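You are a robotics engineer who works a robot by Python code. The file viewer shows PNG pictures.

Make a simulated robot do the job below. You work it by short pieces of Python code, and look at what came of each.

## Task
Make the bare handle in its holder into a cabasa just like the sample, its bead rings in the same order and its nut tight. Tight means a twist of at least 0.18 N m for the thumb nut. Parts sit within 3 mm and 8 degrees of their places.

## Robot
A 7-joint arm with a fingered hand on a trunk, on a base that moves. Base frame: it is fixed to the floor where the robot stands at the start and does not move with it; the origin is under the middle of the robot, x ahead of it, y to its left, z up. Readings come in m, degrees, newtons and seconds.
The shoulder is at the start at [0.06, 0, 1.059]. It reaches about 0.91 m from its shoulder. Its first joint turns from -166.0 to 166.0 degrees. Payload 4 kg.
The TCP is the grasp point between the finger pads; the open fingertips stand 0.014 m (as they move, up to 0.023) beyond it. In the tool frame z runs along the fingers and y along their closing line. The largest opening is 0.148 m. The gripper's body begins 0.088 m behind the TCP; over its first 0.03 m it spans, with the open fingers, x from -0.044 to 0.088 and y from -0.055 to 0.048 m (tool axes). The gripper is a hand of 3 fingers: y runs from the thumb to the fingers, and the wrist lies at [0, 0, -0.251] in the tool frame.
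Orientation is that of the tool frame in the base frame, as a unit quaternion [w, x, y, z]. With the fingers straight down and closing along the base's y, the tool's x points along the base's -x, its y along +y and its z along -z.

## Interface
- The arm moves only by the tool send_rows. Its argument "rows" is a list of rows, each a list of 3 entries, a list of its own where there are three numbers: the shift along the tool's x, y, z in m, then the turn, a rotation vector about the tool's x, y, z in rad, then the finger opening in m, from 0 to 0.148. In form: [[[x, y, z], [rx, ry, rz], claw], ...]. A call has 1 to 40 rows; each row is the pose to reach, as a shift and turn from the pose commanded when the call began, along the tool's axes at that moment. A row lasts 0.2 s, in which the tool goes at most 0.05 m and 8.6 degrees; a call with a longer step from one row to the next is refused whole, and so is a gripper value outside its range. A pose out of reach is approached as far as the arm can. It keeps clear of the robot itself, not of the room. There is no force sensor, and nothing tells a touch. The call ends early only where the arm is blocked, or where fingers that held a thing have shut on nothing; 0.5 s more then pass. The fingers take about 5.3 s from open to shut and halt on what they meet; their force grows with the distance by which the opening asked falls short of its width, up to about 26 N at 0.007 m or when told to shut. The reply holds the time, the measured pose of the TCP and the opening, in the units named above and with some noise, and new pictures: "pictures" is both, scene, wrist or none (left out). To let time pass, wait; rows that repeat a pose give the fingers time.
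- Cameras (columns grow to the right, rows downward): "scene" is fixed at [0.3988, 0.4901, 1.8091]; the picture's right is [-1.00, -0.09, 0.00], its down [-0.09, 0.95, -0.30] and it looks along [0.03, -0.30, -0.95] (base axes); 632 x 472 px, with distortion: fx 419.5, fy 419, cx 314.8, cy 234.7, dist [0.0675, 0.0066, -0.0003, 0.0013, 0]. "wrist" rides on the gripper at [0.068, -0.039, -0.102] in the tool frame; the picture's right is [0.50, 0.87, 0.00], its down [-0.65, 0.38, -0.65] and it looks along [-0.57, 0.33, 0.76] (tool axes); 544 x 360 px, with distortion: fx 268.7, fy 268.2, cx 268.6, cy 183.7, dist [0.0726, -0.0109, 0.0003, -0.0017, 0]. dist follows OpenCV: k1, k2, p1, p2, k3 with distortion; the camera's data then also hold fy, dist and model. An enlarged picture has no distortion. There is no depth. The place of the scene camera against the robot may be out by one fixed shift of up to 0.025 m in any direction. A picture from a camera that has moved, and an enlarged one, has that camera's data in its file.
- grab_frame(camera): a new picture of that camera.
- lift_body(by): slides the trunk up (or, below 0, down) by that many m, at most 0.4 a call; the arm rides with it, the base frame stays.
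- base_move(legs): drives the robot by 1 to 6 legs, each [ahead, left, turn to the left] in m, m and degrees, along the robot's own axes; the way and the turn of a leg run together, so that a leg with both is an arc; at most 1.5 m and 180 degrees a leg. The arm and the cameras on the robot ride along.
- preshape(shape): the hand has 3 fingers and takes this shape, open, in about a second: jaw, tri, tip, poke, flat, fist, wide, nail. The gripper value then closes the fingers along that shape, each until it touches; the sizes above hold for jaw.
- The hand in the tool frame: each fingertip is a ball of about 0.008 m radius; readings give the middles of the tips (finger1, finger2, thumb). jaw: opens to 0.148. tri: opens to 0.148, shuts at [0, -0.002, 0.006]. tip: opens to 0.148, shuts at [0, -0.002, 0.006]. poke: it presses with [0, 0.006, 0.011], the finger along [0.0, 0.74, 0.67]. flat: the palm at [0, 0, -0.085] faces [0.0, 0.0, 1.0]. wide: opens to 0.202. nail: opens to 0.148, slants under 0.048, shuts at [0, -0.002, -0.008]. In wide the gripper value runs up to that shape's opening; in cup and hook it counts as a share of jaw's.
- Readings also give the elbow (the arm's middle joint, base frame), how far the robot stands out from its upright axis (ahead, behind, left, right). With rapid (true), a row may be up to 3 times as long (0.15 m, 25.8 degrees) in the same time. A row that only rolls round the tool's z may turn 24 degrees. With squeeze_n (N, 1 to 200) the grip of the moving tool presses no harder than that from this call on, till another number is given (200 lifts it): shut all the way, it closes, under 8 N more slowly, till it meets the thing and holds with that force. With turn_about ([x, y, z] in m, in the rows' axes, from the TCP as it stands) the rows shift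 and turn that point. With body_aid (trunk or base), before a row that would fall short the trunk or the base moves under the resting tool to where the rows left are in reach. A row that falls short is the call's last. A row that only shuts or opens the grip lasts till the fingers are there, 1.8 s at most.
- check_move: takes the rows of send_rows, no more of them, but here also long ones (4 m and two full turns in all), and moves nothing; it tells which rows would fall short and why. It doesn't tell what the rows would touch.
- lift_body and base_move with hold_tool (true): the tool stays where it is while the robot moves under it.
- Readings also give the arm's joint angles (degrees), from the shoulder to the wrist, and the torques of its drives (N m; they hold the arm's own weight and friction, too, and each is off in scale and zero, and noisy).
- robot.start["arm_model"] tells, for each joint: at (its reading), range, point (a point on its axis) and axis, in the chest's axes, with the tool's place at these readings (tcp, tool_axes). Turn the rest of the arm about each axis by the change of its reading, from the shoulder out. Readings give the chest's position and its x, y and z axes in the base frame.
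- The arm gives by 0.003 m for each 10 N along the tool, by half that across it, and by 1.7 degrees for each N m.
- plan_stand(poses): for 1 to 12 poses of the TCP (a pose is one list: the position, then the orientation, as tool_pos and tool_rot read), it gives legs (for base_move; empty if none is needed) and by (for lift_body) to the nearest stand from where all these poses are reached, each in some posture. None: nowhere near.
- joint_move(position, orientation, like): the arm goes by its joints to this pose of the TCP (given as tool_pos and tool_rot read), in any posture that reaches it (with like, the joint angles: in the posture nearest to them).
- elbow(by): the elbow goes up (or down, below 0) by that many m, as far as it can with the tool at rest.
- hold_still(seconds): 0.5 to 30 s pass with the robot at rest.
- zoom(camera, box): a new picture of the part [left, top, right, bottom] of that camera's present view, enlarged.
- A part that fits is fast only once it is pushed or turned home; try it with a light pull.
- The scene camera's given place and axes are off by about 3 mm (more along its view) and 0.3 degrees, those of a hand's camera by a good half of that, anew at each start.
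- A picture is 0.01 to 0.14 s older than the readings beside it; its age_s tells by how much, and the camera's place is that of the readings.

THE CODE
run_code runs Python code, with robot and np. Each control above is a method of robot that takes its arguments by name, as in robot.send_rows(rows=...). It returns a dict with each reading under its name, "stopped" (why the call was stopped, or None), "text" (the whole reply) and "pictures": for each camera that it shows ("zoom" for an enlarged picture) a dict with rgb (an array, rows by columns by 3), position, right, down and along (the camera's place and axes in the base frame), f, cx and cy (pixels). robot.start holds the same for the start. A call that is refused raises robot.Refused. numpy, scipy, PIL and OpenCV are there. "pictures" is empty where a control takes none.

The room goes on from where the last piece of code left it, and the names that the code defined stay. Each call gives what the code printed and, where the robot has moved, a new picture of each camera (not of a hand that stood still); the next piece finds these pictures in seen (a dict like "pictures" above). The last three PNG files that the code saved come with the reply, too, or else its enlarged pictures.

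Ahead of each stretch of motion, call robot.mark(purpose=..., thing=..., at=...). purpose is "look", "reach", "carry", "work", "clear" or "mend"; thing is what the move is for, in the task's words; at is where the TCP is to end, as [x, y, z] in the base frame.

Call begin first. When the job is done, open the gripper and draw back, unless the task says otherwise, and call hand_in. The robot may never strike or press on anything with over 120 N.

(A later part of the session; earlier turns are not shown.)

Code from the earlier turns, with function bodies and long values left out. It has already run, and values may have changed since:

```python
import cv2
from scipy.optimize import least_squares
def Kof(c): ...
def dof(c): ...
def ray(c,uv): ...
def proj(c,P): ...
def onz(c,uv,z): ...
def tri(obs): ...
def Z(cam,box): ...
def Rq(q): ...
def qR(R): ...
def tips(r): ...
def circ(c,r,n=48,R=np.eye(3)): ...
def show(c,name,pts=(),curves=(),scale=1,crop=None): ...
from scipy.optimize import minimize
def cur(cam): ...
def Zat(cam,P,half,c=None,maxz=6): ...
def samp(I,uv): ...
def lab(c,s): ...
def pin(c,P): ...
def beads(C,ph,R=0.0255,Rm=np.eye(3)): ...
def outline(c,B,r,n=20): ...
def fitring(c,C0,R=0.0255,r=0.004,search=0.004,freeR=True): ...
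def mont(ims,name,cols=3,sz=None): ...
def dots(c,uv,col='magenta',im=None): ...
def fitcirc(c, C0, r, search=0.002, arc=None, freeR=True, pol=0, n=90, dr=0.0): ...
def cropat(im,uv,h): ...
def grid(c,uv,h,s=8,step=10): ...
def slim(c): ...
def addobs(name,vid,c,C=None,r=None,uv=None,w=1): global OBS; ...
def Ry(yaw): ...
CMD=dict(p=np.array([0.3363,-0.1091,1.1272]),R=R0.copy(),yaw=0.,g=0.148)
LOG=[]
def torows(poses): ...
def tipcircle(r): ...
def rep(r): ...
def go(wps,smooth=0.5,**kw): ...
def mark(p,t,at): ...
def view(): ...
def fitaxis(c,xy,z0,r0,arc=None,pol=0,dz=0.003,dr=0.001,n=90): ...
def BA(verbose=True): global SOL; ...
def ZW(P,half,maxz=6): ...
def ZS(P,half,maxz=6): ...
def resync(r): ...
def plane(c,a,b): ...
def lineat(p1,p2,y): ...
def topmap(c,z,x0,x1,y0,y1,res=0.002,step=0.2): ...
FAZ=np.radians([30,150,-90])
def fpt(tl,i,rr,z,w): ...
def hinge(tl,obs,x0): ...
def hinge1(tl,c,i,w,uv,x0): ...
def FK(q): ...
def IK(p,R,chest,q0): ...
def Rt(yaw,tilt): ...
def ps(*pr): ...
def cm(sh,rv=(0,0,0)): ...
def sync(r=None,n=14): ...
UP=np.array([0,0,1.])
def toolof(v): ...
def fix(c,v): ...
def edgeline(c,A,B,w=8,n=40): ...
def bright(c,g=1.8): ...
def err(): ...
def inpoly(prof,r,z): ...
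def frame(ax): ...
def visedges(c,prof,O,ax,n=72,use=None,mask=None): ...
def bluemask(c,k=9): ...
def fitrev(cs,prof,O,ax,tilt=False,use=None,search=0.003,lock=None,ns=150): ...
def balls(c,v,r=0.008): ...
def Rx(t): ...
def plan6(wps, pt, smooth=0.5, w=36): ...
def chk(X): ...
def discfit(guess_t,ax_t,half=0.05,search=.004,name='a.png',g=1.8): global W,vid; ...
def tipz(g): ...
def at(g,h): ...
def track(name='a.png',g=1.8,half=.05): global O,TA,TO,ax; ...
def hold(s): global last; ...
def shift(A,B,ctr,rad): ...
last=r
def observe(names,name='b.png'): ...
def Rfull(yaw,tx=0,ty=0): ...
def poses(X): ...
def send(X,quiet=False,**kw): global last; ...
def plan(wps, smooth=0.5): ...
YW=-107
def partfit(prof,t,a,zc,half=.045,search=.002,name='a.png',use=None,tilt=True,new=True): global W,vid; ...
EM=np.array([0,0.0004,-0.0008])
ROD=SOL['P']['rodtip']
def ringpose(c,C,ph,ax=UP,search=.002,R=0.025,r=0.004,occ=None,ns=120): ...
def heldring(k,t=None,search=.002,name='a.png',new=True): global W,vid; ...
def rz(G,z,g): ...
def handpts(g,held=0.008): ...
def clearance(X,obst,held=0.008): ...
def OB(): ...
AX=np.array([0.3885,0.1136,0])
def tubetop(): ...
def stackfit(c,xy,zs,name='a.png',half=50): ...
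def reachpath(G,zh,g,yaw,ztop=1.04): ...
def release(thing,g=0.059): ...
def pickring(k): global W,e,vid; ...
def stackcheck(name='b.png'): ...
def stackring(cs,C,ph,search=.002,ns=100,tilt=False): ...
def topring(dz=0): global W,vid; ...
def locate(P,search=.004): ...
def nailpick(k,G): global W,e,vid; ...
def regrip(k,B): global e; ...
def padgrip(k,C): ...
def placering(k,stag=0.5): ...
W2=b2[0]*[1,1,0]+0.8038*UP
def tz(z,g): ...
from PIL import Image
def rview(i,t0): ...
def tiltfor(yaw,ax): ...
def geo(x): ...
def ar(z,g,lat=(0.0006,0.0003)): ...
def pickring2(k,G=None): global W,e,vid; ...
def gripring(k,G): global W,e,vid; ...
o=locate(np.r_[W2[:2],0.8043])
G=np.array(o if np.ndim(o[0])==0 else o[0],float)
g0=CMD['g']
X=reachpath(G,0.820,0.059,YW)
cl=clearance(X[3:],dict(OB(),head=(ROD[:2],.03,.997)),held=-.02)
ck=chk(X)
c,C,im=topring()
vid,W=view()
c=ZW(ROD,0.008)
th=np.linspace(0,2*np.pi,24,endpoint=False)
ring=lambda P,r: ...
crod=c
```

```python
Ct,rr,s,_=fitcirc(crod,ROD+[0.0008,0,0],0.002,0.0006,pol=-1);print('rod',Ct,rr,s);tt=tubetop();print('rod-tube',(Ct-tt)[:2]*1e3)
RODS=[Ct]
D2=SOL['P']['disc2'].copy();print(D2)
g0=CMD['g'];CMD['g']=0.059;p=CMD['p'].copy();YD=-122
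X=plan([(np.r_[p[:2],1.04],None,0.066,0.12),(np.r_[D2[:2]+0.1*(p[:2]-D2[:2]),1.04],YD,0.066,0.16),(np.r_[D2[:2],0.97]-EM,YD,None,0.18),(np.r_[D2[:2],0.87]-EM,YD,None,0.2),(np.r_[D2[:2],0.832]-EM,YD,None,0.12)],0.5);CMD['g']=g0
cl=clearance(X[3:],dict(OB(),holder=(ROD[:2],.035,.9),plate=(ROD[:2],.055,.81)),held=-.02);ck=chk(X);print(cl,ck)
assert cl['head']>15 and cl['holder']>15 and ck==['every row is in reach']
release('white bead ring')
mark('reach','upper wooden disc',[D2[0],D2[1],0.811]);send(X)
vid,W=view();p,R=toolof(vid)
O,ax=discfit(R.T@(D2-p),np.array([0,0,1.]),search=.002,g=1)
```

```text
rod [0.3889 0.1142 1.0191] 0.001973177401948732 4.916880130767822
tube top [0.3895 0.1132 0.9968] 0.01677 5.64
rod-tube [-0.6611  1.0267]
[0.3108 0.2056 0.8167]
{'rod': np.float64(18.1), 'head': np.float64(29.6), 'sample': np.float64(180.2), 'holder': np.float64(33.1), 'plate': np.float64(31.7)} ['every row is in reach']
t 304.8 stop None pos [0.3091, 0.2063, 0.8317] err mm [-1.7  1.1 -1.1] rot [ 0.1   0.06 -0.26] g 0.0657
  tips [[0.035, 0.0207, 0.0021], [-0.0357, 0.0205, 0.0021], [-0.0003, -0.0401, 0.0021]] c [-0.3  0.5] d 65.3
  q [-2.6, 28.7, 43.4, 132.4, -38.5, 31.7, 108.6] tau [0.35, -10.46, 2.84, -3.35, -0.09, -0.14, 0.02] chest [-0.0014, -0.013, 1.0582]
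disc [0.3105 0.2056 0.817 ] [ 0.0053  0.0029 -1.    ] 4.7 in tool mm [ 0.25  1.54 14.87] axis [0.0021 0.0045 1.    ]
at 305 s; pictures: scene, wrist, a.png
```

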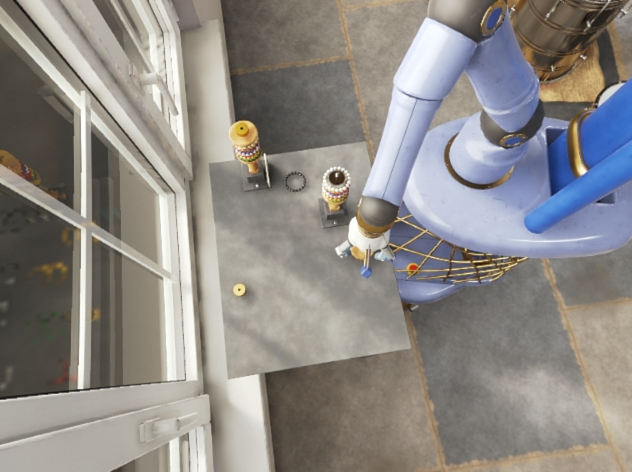

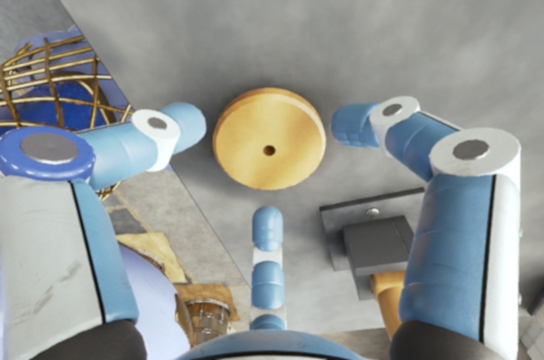

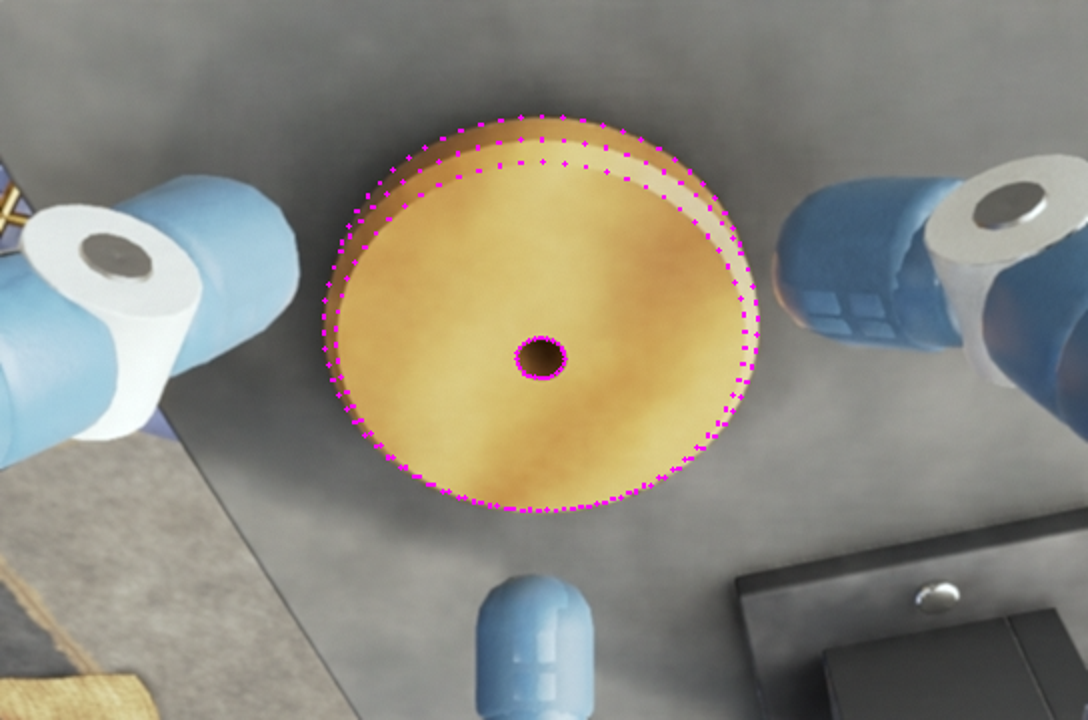

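```python
o=stackcheck()
D2=(D2+O)/2;e=(toolof(vid)[0]-CMD['p']+EM)/2
send([rz(D2,*x) for x in ((.028,.066),(.022,.066),(.0165,.066),(.0135,.0625),(.0112,.0625),(.0105,0),(.0105,0),(.0105,0))],squeeze_n=10)
O,ax=discfit(np.array([0,0,-.0065]),np.array([0,0,1.]),search=.002,g=1)
mark('carry','upper wooden disc',[AX[0],AX[1],1.0005])
send([rz(D2,z,0) for z in (.012,.016,.022)])
O,ax=discfit(np.array([0,0,-.0065]),np.array([0,0,1.]),search=.003,g=1)
```

```text
[('g', 0.9358, 0.075, 0.46), ('y', 0.9405, 0.24, 0.34), ('r', 0.9508, 0.09, 0.55), ('w', 0.9575, 0.255, 0.47), ('b', 0.9688, 0.105, 0.45), ('r', 0.9755, 0.3, 0.55), ('y', 0.9842, 0.105, 0.27), ('w', 0.9905, 0.315, 0.54)]
t 307.4 stop None pos [0.3119, 0.2055, 0.8114] err mm [0.4 0.6 0.1] rot [ 0.16 -0.04 -0.26] g 0.0561
  tips [[0.03, 0.0175, -0.0038], [-0.0295, 0.0166, -0.0026], [-0.0005, -0.0352, -0.0003]] c [ 0.5 -0.6] d 53.2
  q [-5.1, 31.9, 40.2, 132.3, -43.9, 29.3, 113.0] tau [0.0, -10.79, 3.08, -3.17, -0.06, -0.11, 0.03] chest [-0.0014, -0.013, 1.0578]
disc [0.3119 0.2066 0.8184] [ 0.0363 -0.0175 -0.9992] 4.85 in tool mm [ 1.02 -0.62 -6.83] axis [0.0011 0.0403 0.9992]
t 308.4 stop None pos [0.312, 0.2039, 0.8217] err mm [ 0.5 -1.  -1.1] rot [ 0.21 -0.14 -0.26] g 0.0562
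  tips [[0.03, 0.0175, -0.0038], [-0.0301, 0.017, -0.0028], [-0.0005, -0.0342, -0.0015]] c [0.1 0.3] d 53.0
  q [-3.2, 30.3, 42.4, 132.3, -41.5, 30.8, 110.9] tau [0.06, -9.8, 3.16, -3.58, -0.03, -0.04, -0.02] chest [-0.0014, -0.013, 1.0578]
disc [0.3124 0.2052 0.8286] [ 0.0305 -0.0087 -0.9995] 4.55 in tool mm [ 0.91 -0.26 -6.82] axis [0.004  0.0303 0.9995]
at 308 s; pictures: scene, wrist, b.png, a.png
```

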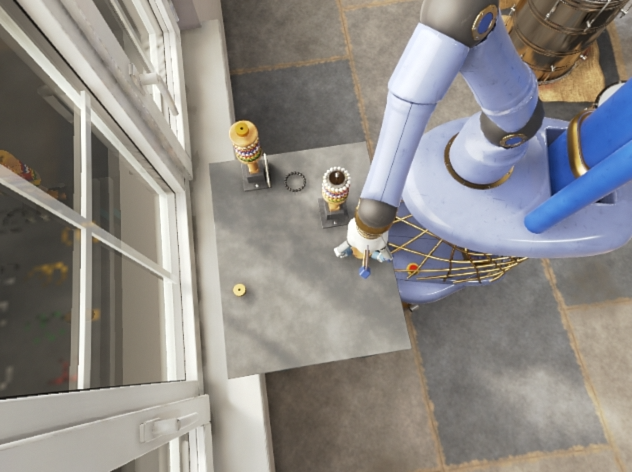

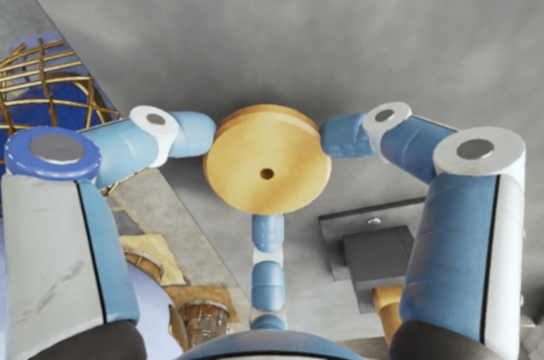

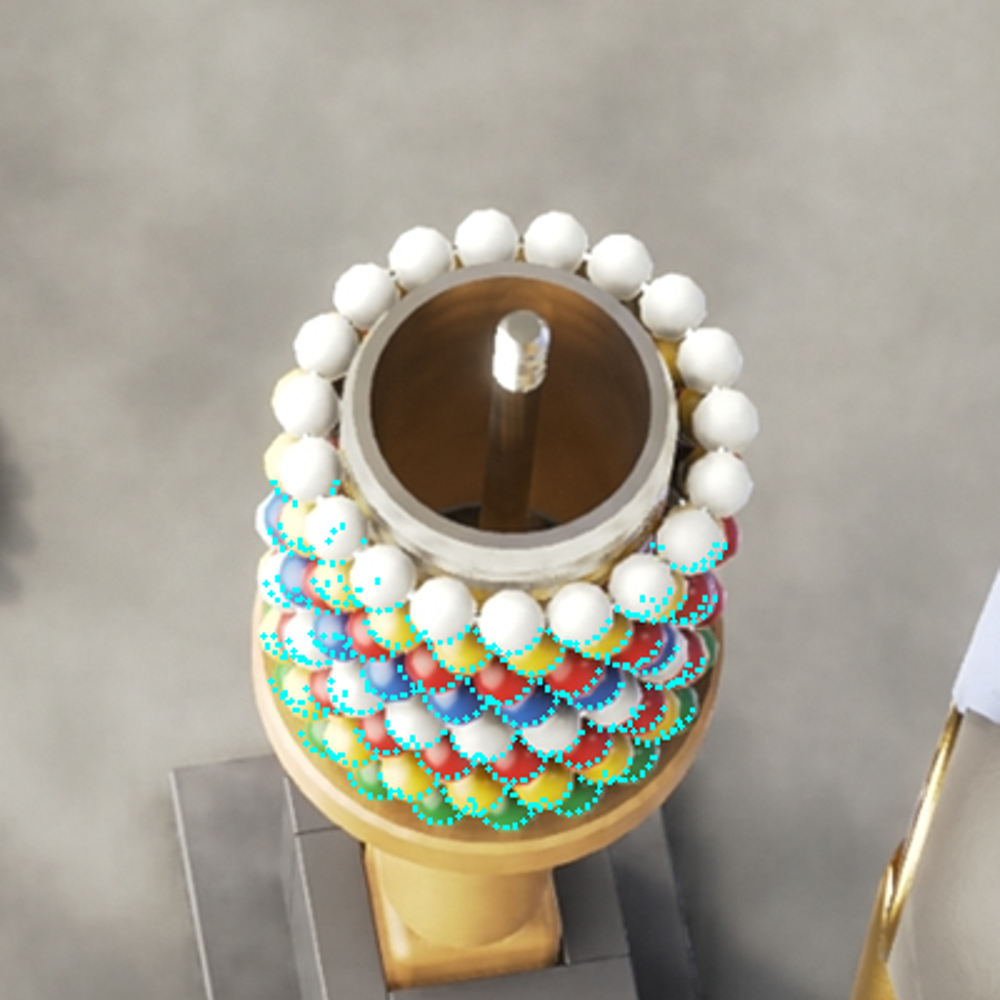

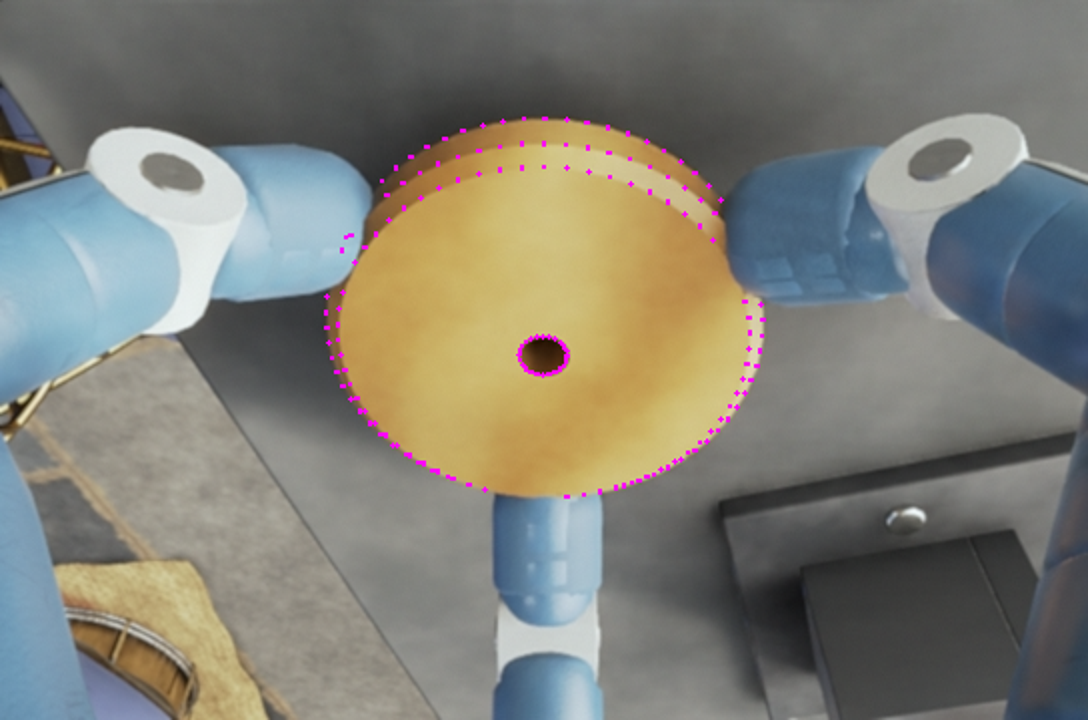

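```python
TIP=np.array([0.3887,0.1138,1.019])
tD=np.array([0.00095,-0.0004,-0.0068]);aD=np.array([0.003,0.032,0.9995]);bD=tD+0.017*aD
def tiltfor(yaw,ax=UP,a=np.array([0,0,1.])):
    m=least_squares(lambda t:Rfull(yaw,*t)@a+ax,[0,0]);return np.r_[yaw,m.x]
A=tiltfor(-111,UP,aD);Rd=Rfull(*A);ph_=TIP+0.005*UP-Rd@bD-EM-[0.0003,0,0];print(A,ph_)
p=CMD['p'].copy()
X=plan([(p+[0.012,0.008,0.022],None,None,0.065),(np.r_[0.355,0.23,0.93],None,None,0.11),(np.r_[0.362,0.222,1.0],A,None,0.11),(np.r_[0.37,0.19,1.054],A,None,0.11),(np.r_[ph_[:2],1.051],A,None,0.1),(ph_,A,None,0.04)],0.6)
cl=clearance(X,OB(),held=0.003);ck=chk(X);print(cl,ck)
assert cl['head']>12 and cl['rod']>8 and ck==['every row is in reach']
send(X)
O,ax=discfit(tD,aD,search=.002,g=1);print('boss bottom - tip',(O+0.017*ax-TIP)*1e3)
Image.fromarray(ZS(TIP,0.05,maxz=7)['rgb']).save('b.png')
```

```text
[-111.        1.8338   -0.1719] [0.3882 0.1124 1.035 ]
{'rod': np.float64(21.5), 'head': np.float64(6.4), 'sample': np.float64(158.2)} ['every row is in reach']
Traceback (most recent call last):
  File "code119", line 9, in <module>
    assert cl['head']>12 and cl['rod']>8 and ck==['every row is in reach']
           ^^^^^^^^^^^^^^^^^^^^^^^^^^^^^^^^^^^^^^^^^^^^^^^^^^^^^^^^^^^^^^^
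AssertionError
at 308 s; pictures: scene, wrist
```

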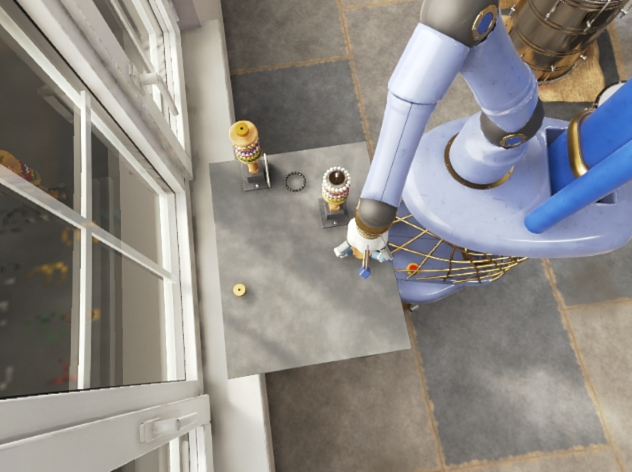

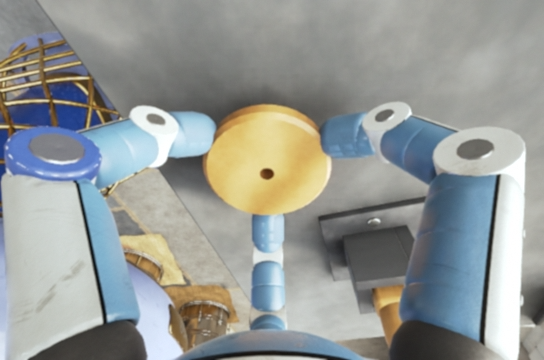

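```python
X=plan([(p+[0.012,0.012,0.022],None,None,0.065),(np.r_[0.35,0.247,0.92],None,None,0.11),(np.r_[0.357,0.24,0.99],None,None,0.11),(np.r_[0.368,0.195,1.054],A,None,0.11),(np.r_[ph_[:2],1.051],A,None,0.1),(ph_,A,None,0.04)],0.6)
cl=clearance(X,OB(),held=0.003);ck=chk(X);print(cl,ck)
assert cl['head']>12 and cl['rod']>8 and ck==['every row is in reach']
send(X)
O,ax=discfit(tD,aD,search=.002,g=1);print('boss bottom - tip',(O+0.017*ax-TIP)*1e3)
Image.fromarray(ZS(TIP,0.05,maxz=7)['rgb']).save('b.png')
```

```text
{'rod': np.float64(21.5), 'head': np.float64(25.6), 'sample': np.float64(158.2)} ['every row is in reach']
t 313.3 stop None pos [0.3886, 0.1133, 1.0343] err mm [ 0.4  0.9 -0.7] rot [-0.33  0.01  0.07] g 0.0568
  tips [[0.0304, 0.0176, -0.003], [-0.0301, 0.017, -0.0028], [-0.0005, -0.0342, -0.0015]] c [0.3 0.4] d 53.3
  q [40.5, 6.1, 64.5, 113.0, -5.0, 65.9, 46.9] tau [0.23, -4.64, 1.12, -6.11, -0.03, -0.12, 0.03] chest [-0.0018, -0.0141, 1.0588]
disc [0.3891 0.1137 1.041 ] [-0.0219 -0.0058 -0.9997] 4.81 in tool mm [ 0.9   0.32 -6.64] axis [-0.0072  0.0109  0.9999]
boss bottom - tip [ 0.0048 -0.215   5.0308]
at 313 s; pictures: scene, wrist, a.png, b.png
```

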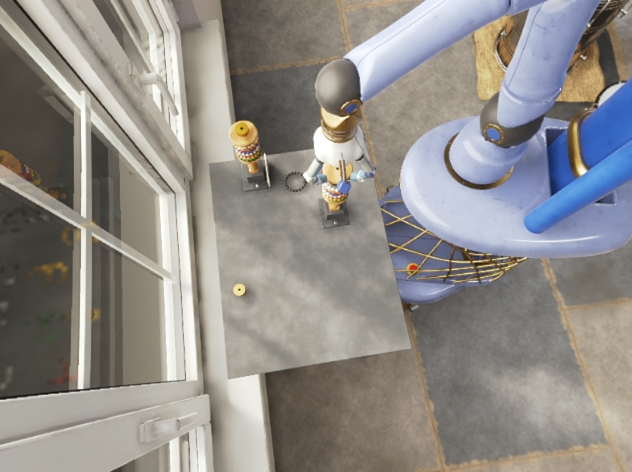

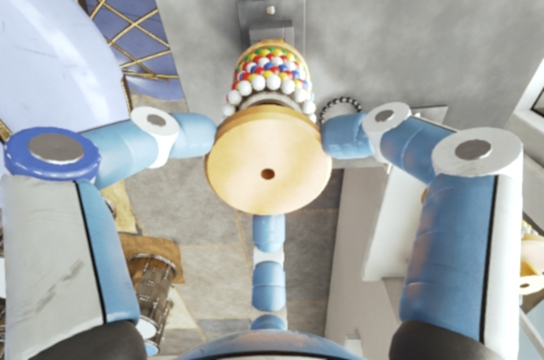

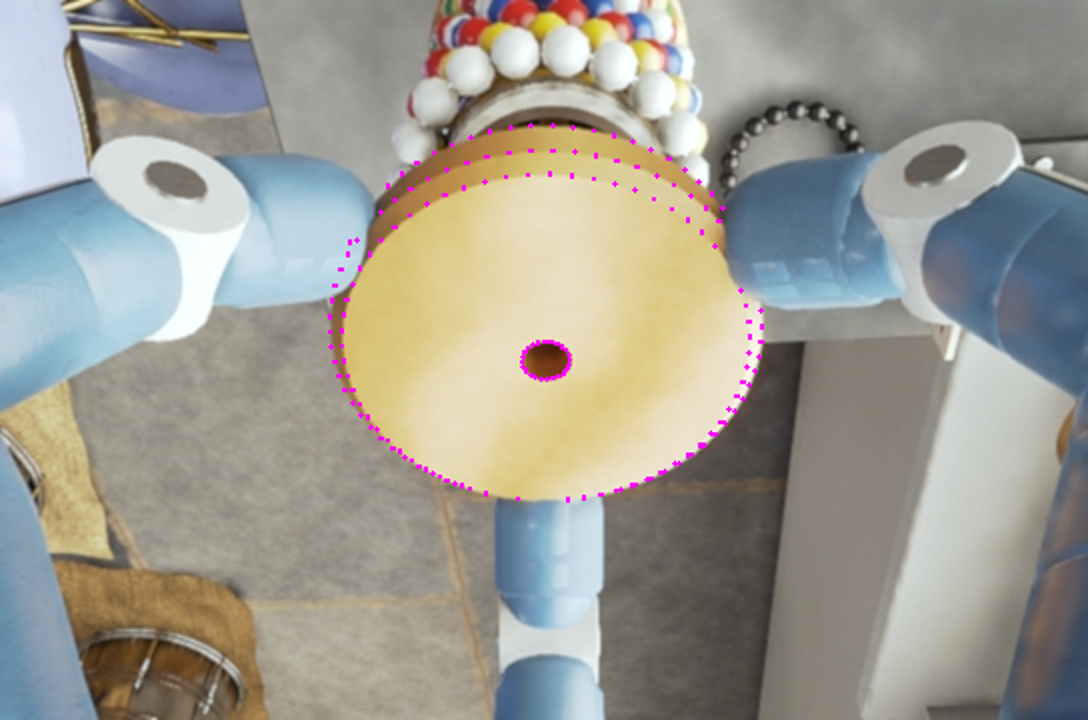

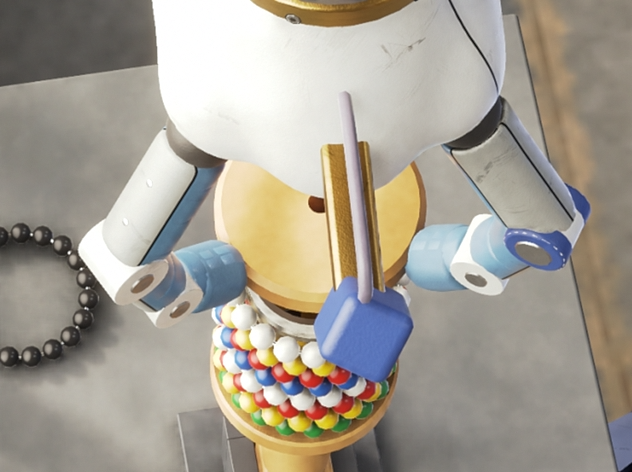

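```python
p,R=toolof(vid);tD=R.T@(O-p);aD=R.T@ax;bD=tD+0.017*aD
A0=A.copy();A=tiltfor(-111,UP,aD);Rd=Rfull(*A);p1=CMD['p']+CMD['R']@bD-Rd@bD;print(A,(p1-CMD['p'])*1e3)
send([np.r_[p1-z*UP,A[0],0,(A0+(A-A0)*f)[1:]] for z,f in ((.002,.5),(.004,1),(.0055,1),(.007,1),(.0085,1),(.010,1))])
O,ax=discfit(tD,aD,search=.003,g=1);print('boss bottom - tip',(O+0.017*ax-TIP)*1e3)
```

```text
[-111.        0.6224    0.4131] [-0.2426 -0.0202 -0.014 ]
t 314.6 stop None pos [0.3882, 0.1126, 1.0256] err mm [0.2 0.2 0.6] rot [-0.14 -0.11  0.22] g 0.0568
  tips [[0.0304, 0.0176, -0.003], [-0.0301, 0.017, -0.0028], [-0.0005, -0.0342, -0.0015]] c [0.3 0.4] d 53.3
  q [40.8, 5.2, 64.3, 115.3, -4.6, 62.7, 46.5] tau [0.07, -4.89, 1.24, -5.78, 0.0, -0.04, 0.0] chest [-0.0017, -0.0141, 1.0588]
disc [0.3891 0.1132 1.032 ] [ 0.0031 -0.0039 -1.    ] 4.67 in tool mm [ 0.82  0.35 -6.59] axis [-0.0088  0.0126  0.9999]
boss bottom - tip [ 0.4894 -0.6351 -3.9889]
at 315 s; pictures: scene, wrist, a.png
```

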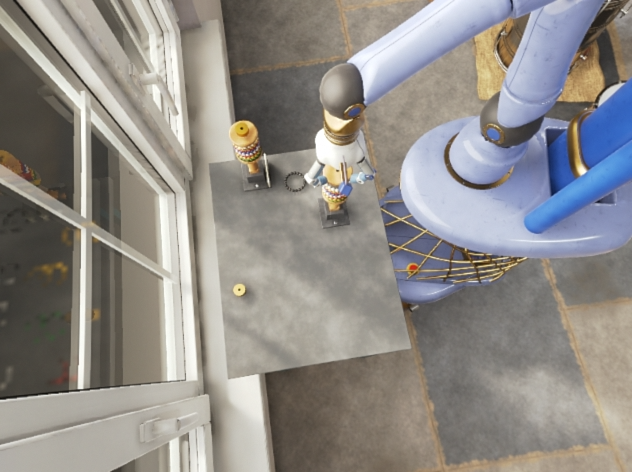

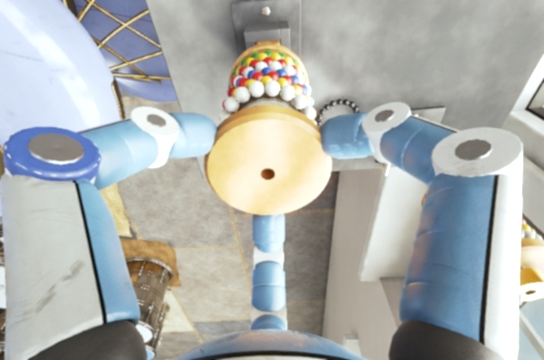

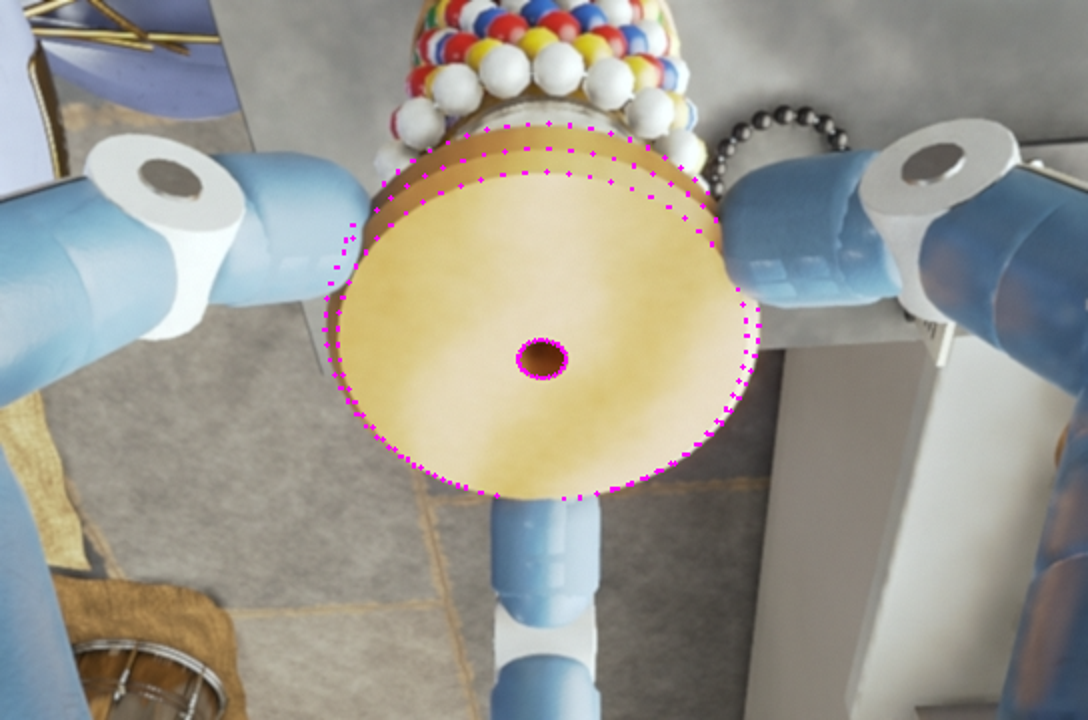

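```python
p=CMD['p'].copy()
go([(np.r_[p[:2],1.006],None,None,0.025),(np.r_[p[:2],0.9988],None,None,0.012)],smooth=0.3)
O,ax=discfit(tD,aD,search=.003,g=1);print('disc top z',O[2])
```

```text
t 316.6 stop None pos [0.3883, 0.1124, 1.0] err mm [ 0.3 -0.   1.2] rot [-0.14 -0.11  0.22] g 0.0563
  tips [[0.0304, 0.0176, -0.003], [-0.0301, 0.017, -0.0028], [0.0009, -0.0339, -0.0026]] c [0.3 0.6] d 53.1
  q [40.1, 9.3, 65.4, 118.0, -9.2, 58.6, 50.9] tau [0.52, -4.54, 1.56, -4.29, -0.02, -0.05, -0.01] chest [-0.0024, -0.0136, 1.0594]
disc [0.3888 0.1129 1.0074] [ 0.004   0.0023 -1.    ] 4.19 in tool mm [ 0.78  0.31 -7.68] axis [-0.0018  0.0113  0.9999]
disc top z 1.0074327747987488
at 317 s; pictures: scene, wrist, a.png
```

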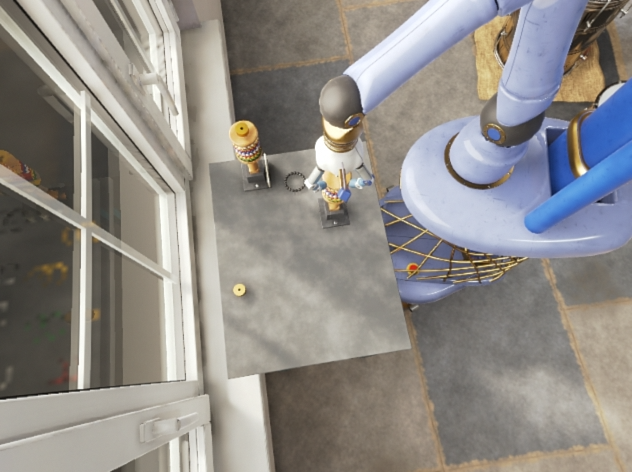

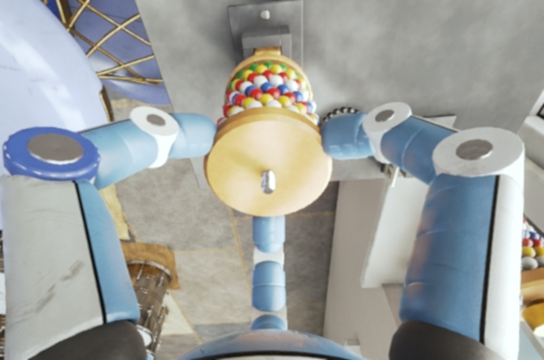

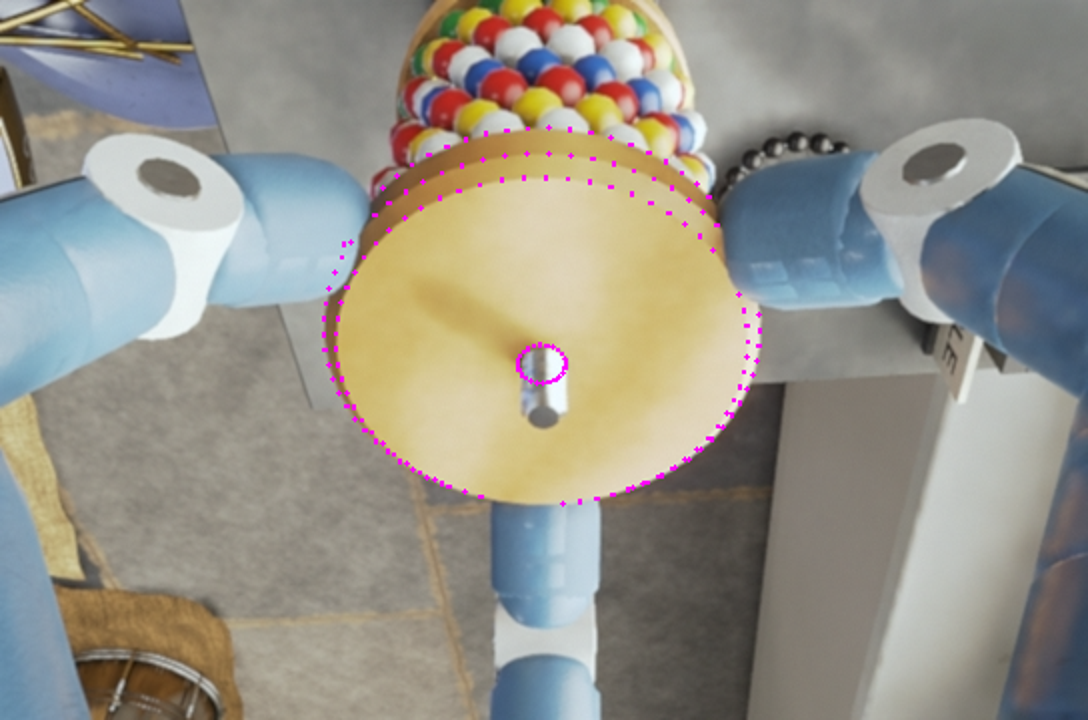

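```python
N0=SOL['P']['nut'].copy();print(N0)
tipz_nail=tipz
def tipz(g): return 0.006
def handpts(g,held=0.008):
    rt=max(g,0.024)/2+0.008;o=[]
    for a in FAZ:
        u=np.array([np.cos(a),np.sin(a),0])
        ch=[(rt,.006,.010),(rt+.013,-.012,.012),(max(.066,rt+.005),-.045,.014),(.043,-.09,.013)]
        for A_,B_ in zip(ch,ch[1:]):
            for s in (0,.5,1):
                rr,z,q=np.array(A_)*(1-s)+np.array(B_)*s;o.append(np.r_[rr*u+[0,0,z],q])
    for a in np.arange(12)*np.pi/6:
        u=np.array([np.cos(a),np.sin(a),0]);o+=[np.r_[.036*u+[0,0,-.098],.013],np.r_[.036*u+[0,0,-.12],.013],np.r_[.010*u+[0,0,held-.004],.004]]
    o+=[[.075,-.043,-.11,.022],[0,0,-.16,.04],[0,0,-.205,.04],[0,0,-.251,.045]]
    return np.array(o)
g0=CMD['g'];CMD['g']=0.148;p=CMD['p'].copy();u=(N0-p)[:2];u/=np.linalg.norm(u);YN=42
X=plan([(np.r_[p[:2],1.052],-93,0.135,0.12),(np.r_[p[:2]+0.115*u,1.052],-50,0.107,0.16),(np.r_[N0[:2]-0.02*u,0.89],25,0.052,0.18),(np.r_[N0[:2],0.836]-EM,YN,0.040,0.12)],0.5);CMD['g']=g0
cl=clearance(X,dict(OB(),head=(ROD[:2],.03,1.008)),held=-.04);ck=chk(X);print(cl,ck,len(X))
assert cl['head']>15 and cl['rod']>8 and cl['sample']>30 and ck==['every row is in reach']
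mark('clear','upper wooden disc',[p[0],p[1],1.052])
r=robot.preshape(shape='jaw');last=r;CMD['g']=0.148;LOG.append((dict(CMD),{k:v for k,v in r.items() if k!='pictures'}));rep(r)
assert not r['stopped']
c0=dict(CMD);sync(r);print('cmd shift',(CMD['p']-c0['p'])*1e3)
if np.linalg.norm(CMD['p']-c0['p'])<0.0007: CMD.update(c0)
vid,W=view();p,R=toolof(vid);O,ax=discfit(R.T@(np.array([0.3888,0.1133,1.007])-p),np.array([0,0,1.]),search=.002,g=1,name='b.png')
c=ZW(TIP,0.008);Ct,rr,s,_=fitcirc(c,TIP,0.002,0.0012,pol=-1);print('rod',Ct,rr,s);RODS.append(Ct)
assert abs(O[2]-1.007)<0.002
mark('reach','thumb nut',[N0[0],N0[1],0.8165]);send(X)
vid,W=view();c=ZW(N0-0.008*UP,0.022);Image.fromarray(c['rgb']).resize((1088,720),Image.LANCZOS).save('a.png')
```

```text
[0.5945 0.3326 0.8159]
{'rod': np.float64(24.8), 'head': np.float64(28.0), 'sample': np.float64(92.1)} ['every row is in reach'] 23
t 317.5 stop None pos [0.3892, 0.113, 0.9985] err mm [ 1.2  0.6 -0.3] rot [-0.2  -0.02  0.22] g 0.139
  tips [[0.0703, 0.0392, 0.0066], [-0.0696, 0.0398, 0.0076], [0.0, -0.0812, 0.0053]] c [ 0.2 -0.6] d 145.2
  q [39.9, 9.4, 65.3, 118.2, -9.4, 58.4, 51.0] tau [0.05, -5.48, 1.74, -5.99, -0.04, -0.06, 0.01] chest [-0.002, -0.0134, 1.0592]
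sync [0.3881 0.1122 0.9988] read [0.3892, 0.113, 0.9985] yaw -111.0 z axis [-0.0074  0.0107 -0.9999] rms 0.37
cmd shift [ 0.1154 -0.165  -0.0406]
disc [0.389  0.1136 1.0084] [ 0.0079  0.006  -1.    ] 4.46 in tool mm [ 0.84 -0.21 -9.8 ] axis [0.0034 0.0151 0.9999]
rod [0.389  0.1135 1.019 ] 0.0019909742829205303 5.473425388336182
t 322.8 stop None pos [0.5949, 0.3303, 0.8363] err mm [ 0.4 -1.9 -0.5] rot [-0.08  0.21 -0.06] g 0.0407
  tips [[0.0229, 0.0126, 0.0042], [-0.0238, 0.0137, 0.0056], [-0.0006, -0.0285, 0.0054]] c [-0.8 -1.1] d 38.8
  q [-14.2, 76.3, 60.2, 43.7, -58.8, 80.9, -80.2] tau [0.28, -21.15, 4.99, -3.47, -0.12, -0.07, 0.06] chest [-0.0021, -0.0127, 1.0596]
at 323 s; pictures: scene, wrist, b.png, a.png
```

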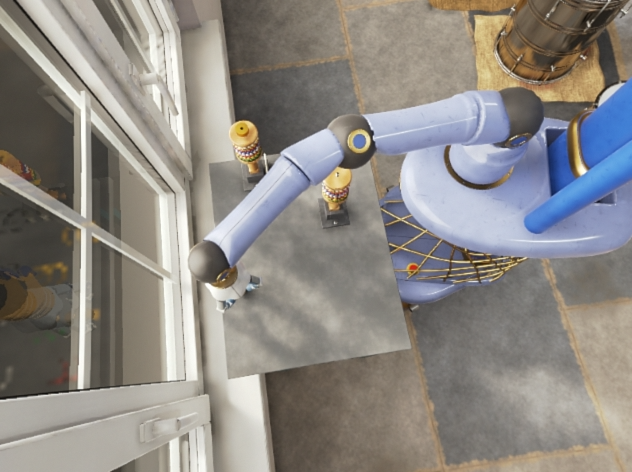

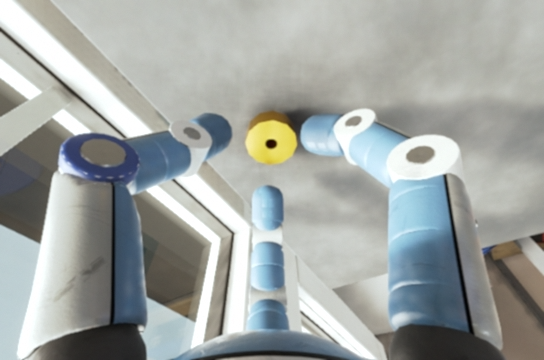

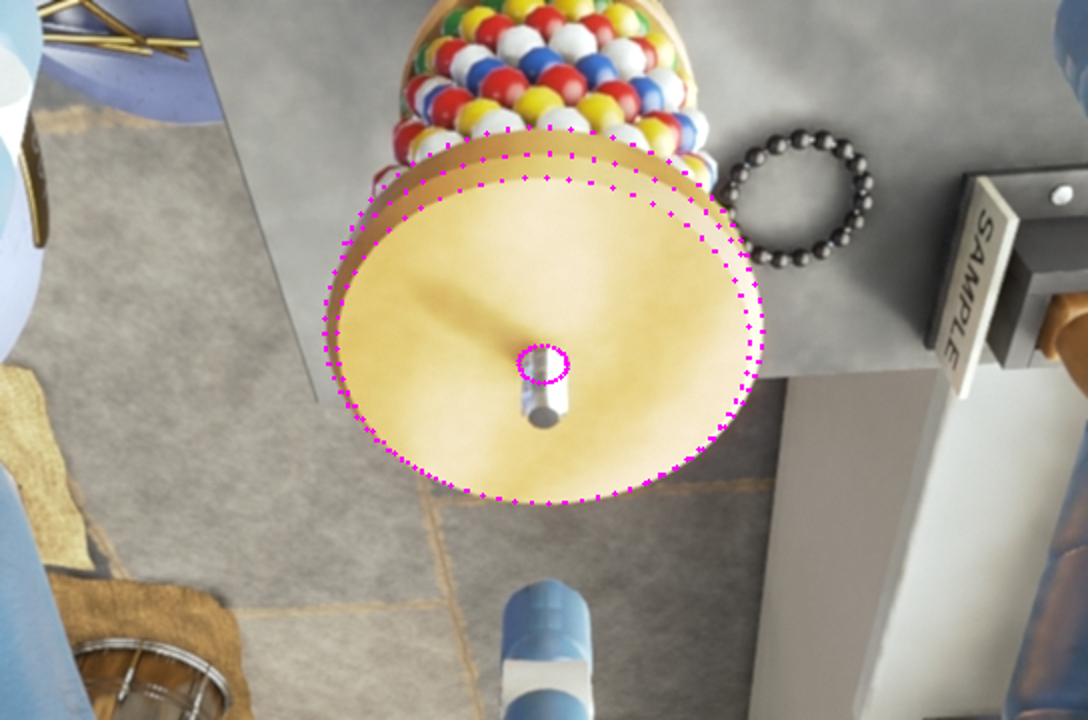

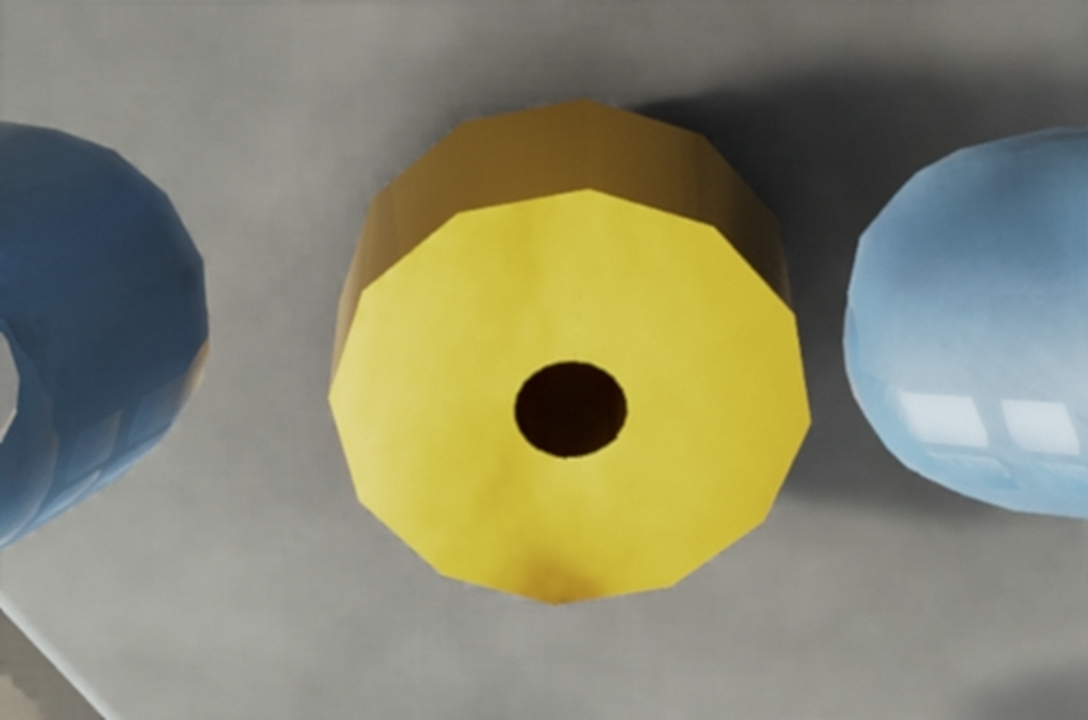

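```python
S_=np.array([c['rgb'].shape[1]/1088,c['rgb'].shape[0]/720])
top=np.array([(588,189),(713,226),(795,315),(811,421),(764,521),(674,586),(554,603),(441,574),(358,499),(329,398),(362,293),(458,214)],float)*S_-0.25
bot=np.array([(584,98),(706,133),(780,221),(373,199),(464,123)],float)*S_-0.25;bi=[0,1,2,10,11]
def ngon(C,ph,r,Rm=np.eye(3),z=0):
    a=ph-np.arange(12)*np.pi/6;return C+np.c_[r*np.cos(a),r*np.sin(a),z+0*a]@Rm.T
def f(x):
    C=np.r_[x[:2],0.816];return np.r_[(pin(c,ngon(C,x[2],x[3]))-top).ravel(),(pin(c,ngon(C,x[2],x[3],z=-x[4]))[bi]-bot).ravel()]
m=least_squares(f,[N0[0],N0[1],np.radians(250),.014,.012],x_scale=[1e-3,1e-3,.05,1e-3,1e-3]);print(m.x,np.degrees(m.x[2]),np.std(m.fun))
NC=np.r_[m.x[:2],0.816];NPH=m.x[2];NR=m.x[3];NH=m.x[4]
print(fitcirc(c,NC,0.0031,0.0006,pol=-1)[:3])
def nutpts(c,C,ph,Rm):
    V=ngon(C,ph,NR,Rm);B=ngon(C,ph,NR,Rm,-NH);P=[];T=[];K=[]
    for Q,kind in ((V,0),(B,1)):
        for i in range(12):
            a,b=Q[i],Q[(i+1)%12]
            for s in (.12,.3,.5,.7,.88): P.append(a+(b-a)*s);T.append(b-a);K.append(kind)
    th=np.arange(30)*2*np.pi/30
    return np.r_[P,C+0.0031*np.c_[np.cos(th),np.sin(th),0*th]@Rm.T],np.r_[T,np.c_[-np.sin(th),np.cos(th),0*th]@Rm.T*.007],np.r_[K,[2]*30]
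def nutfit(C,ph,ax=UP,search=.002,phs=0.26,tilt=True,c=None,name='a.png',ns=300):
    C=np.array(C,float);c=ZW(C-0.004*UP,0.024) if c is None else c;px=c['f']/np.linalg.norm(C-c['position']);rng=np.random.default_rng(0)
    rgb=c['rgb'].astype(int);bm=cv2.dilate(((rgb[...,2]-rgb[...,0])>18).astype(np.uint8),np.ones((5,5),np.uint8))>0
    def pose(p):
        t=p[4:6]/14 if tilt else (0,0);return C+p[:3]/1e3,ph+p[3]/14,cv2.Rodrigues(np.array([-ax[1]+t[0],ax[0]+t[1],0.]))[0]
    def geo(p):
        P,T,K=nutpts(c,*pose(p));uv=pin(c,P);t=pin(c,P+1e-3*T)-uv;nn=np.c_[t[:,1],-t[:,0]];return P,K,uv,nn/np.linalg.norm(nn,axis=1)[:,None]
    def okof(p,mask):
        P,K,uv,nn=geo(p);Cc=pose(p)[0];o=(P-Cc)[:,:2];d=(c['position']-P)[:,:2];ok=(K!=1)|((o*d).sum(1)/np.linalg.norm(o,axis=1)/np.linalg.norm(d,axis=1)>0.6)
        if mask:
            ij=np.clip(np.round(uv).astype(int),0,[bm.shape[1]-1,bm.shape[0]-1]);ok&=~(bm[ij[:,1],ij[:,0]]&((o*d).sum(1)>0))
        return ok
    def sc(p,I,dl,ok):
        _,_,uv,nn=geo(p);return -np.sqrt(np.linalg.norm(samp(I,uv[ok]+dl*nn[ok])-samp(I,uv[ok]-dl*nn[ok]),axis=1)).mean()
    best=np.zeros(6)
    for it,s in enumerate((px*.0007,px*.0003,0.9)):
        I=lab(c,s);ok=okof(best,it>0);st=[best]
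        if it==0: st=sorted(list(rng.uniform(-1,1,(ns,6))*([search*1e3]*3+[phs*14,.2,.2]))+st,key=lambda p:sc(p,I,s*1.1,ok))[:3]
        if it==1 and phs>0.1: st=sorted([best+np.r_[0,0,0,d*14,0,0] for d in np.linspace(-.26,.26,13)],key=lambda p:sc(p,I,s*1.1,ok))[:2]
        m=min((minimize(sc,p,args=(I,s*1.1,ok),method='Nelder-Mead',options=dict(initial_simplex=np.r_[[p],p+.6*np.eye(6)],xatol=.02,fatol=2e-4)) for p in st),key=lambda m:m.fun);best=m.x
    Cc,phc,Rm=pose(best);p,R=toolof(vid)
    print('nut',Cc,'ph',round(np.degrees(phc)%30,1),'ax',Rm[:,2],round(-m.fun,2),'in tool',np.round(R.T@(Cc-p)*1e3,2),'ph-yaw',round((np.degrees(phc)-CMD['yaw'])%30,1))
    if name: dots(c,geo(best)[2][okof(best,True)]).resize((1088,720)).save(name)
    return Cc,phc,Rm[:,2]
nutfit(NC,NPH,search=.001)
```

```text
[0.5926 0.3317 4.333  0.0141 0.011 ] 248.25975192810924 0.6505372851749025
(array([0.5926, 0.3317, 0.816 ]), np.float64(0.0032471088320246027), np.float64(8.249543190002441))
nut [0.5925 0.3315 0.8163] ph 7.9 ax [-0.0004 -0.0004  1.    ] 6.4 in tool [ 1.69  2.06 19.79] ph-yaw 25.9
at 323 s; pictures: a.png
```

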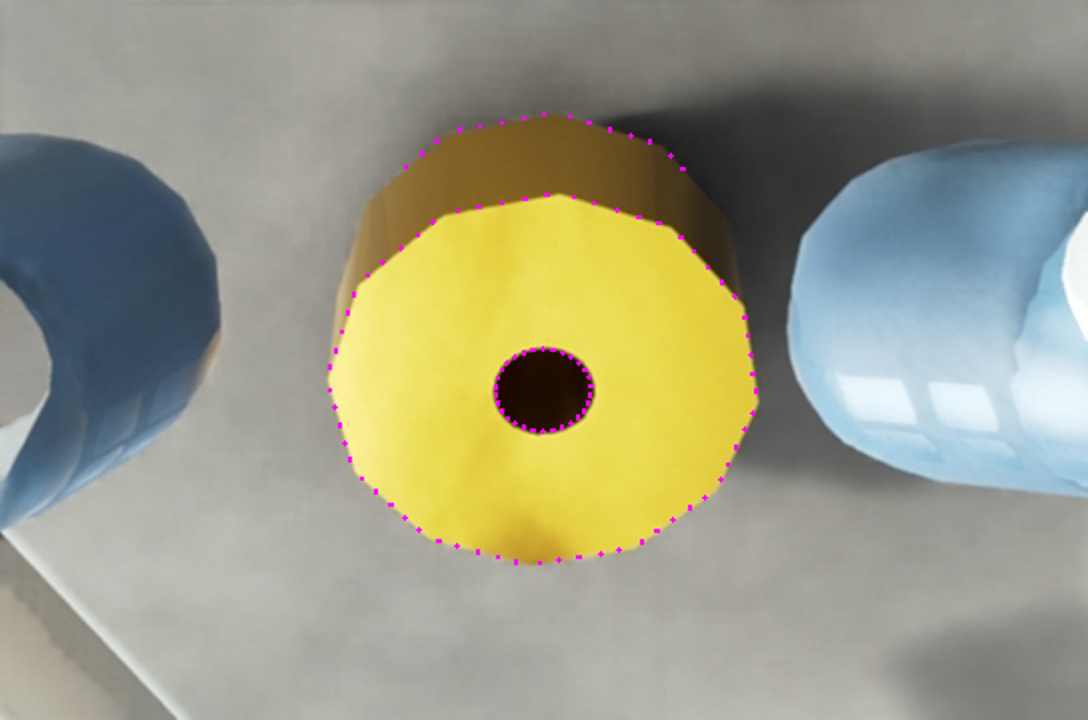

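```python
NC=np.array([0.5927,0.3317,0.816]);e=(toolof(vid)[0]-CMD['p'])*0.6+EM*0.4;print(e)
def nz(z,y,g): return np.r_[np.r_[NC[:2],z]-e,y,g]
send([nz(.832,46,.040),nz(.826,50,.036),nz(.820,53,.036),nz(.8172,53,.033),nz(.8166,53,.033),nz(.8166,53,0),nz(.8166,53,0)],squeeze_n=10)
vid,W=view();C,ph,ax=nutfit(NC,NPH,search=.0015,name='b.png')
mark('carry','thumb nut',[TIP[0],TIP[1],1.033])
send([nz(z,53,0) for z in (.8185,.823,.829)])
vid,W=view();C,ph,ax=nutfit(C+0.012*UP,ph,search=.002)
```

```text
[ 0.0005 -0.0005 -0.0008]
t 325.1 stop None pos [0.5907, 0.3319, 0.8161] err mm [-1.5 -0.3 -1.3] rot [-0.2   0.15 -0.38] g 0.0273
  tips [[0.0154, 0.0094, 0.0047], [-0.0154, 0.0085, 0.0052], [-0.0005, -0.0198, 0.0044]] c [ 0.3 -1.3] d 21.0
  q [-13.0, 78.6, 63.0, 45.6, -62.6, 79.8, -89.2] tau [0.18, -20.71, 5.47, -3.34, -0.1, -0.02, 0.04] chest [-0.0021, -0.0127, 1.06]
nut [0.5917 0.3308 0.8159] ph 9.0 ax [0.0093 0.0028 1.    ] 5.93 in tool [ 0.93 -0.91  0.28] ph-yaw 16.0
t 326.1 stop None pos [0.5925, 0.3306, 0.8281] err mm [ 0.3 -1.6 -1.7] rot [-0.2   0.15 -0.38] g 0.0273
  tips [[0.0154, 0.0094, 0.0047], [-0.0152, 0.0094, 0.0045], [-0.0005, -0.0198, 0.0044]] c [ 0.1 -1.2] d 21.2
  q [-13.0, 77.6, 63.1, 45.3, -62.0, 80.8, -89.5] tau [-0.59, -21.25, 5.54, -3.52, -0.05, 0.06, -0.03] chest [-0.002, -0.0128, 1.06]
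nut [0.5927 0.33   0.8279] ph 8.4 ax [-0.0014 -0.0066  1.    ] 5.08 in tool [ 0.88 -0.79  0.48] ph-yaw 15.4
at 326 s; pictures: scene, wrist, b.png, a.png
```

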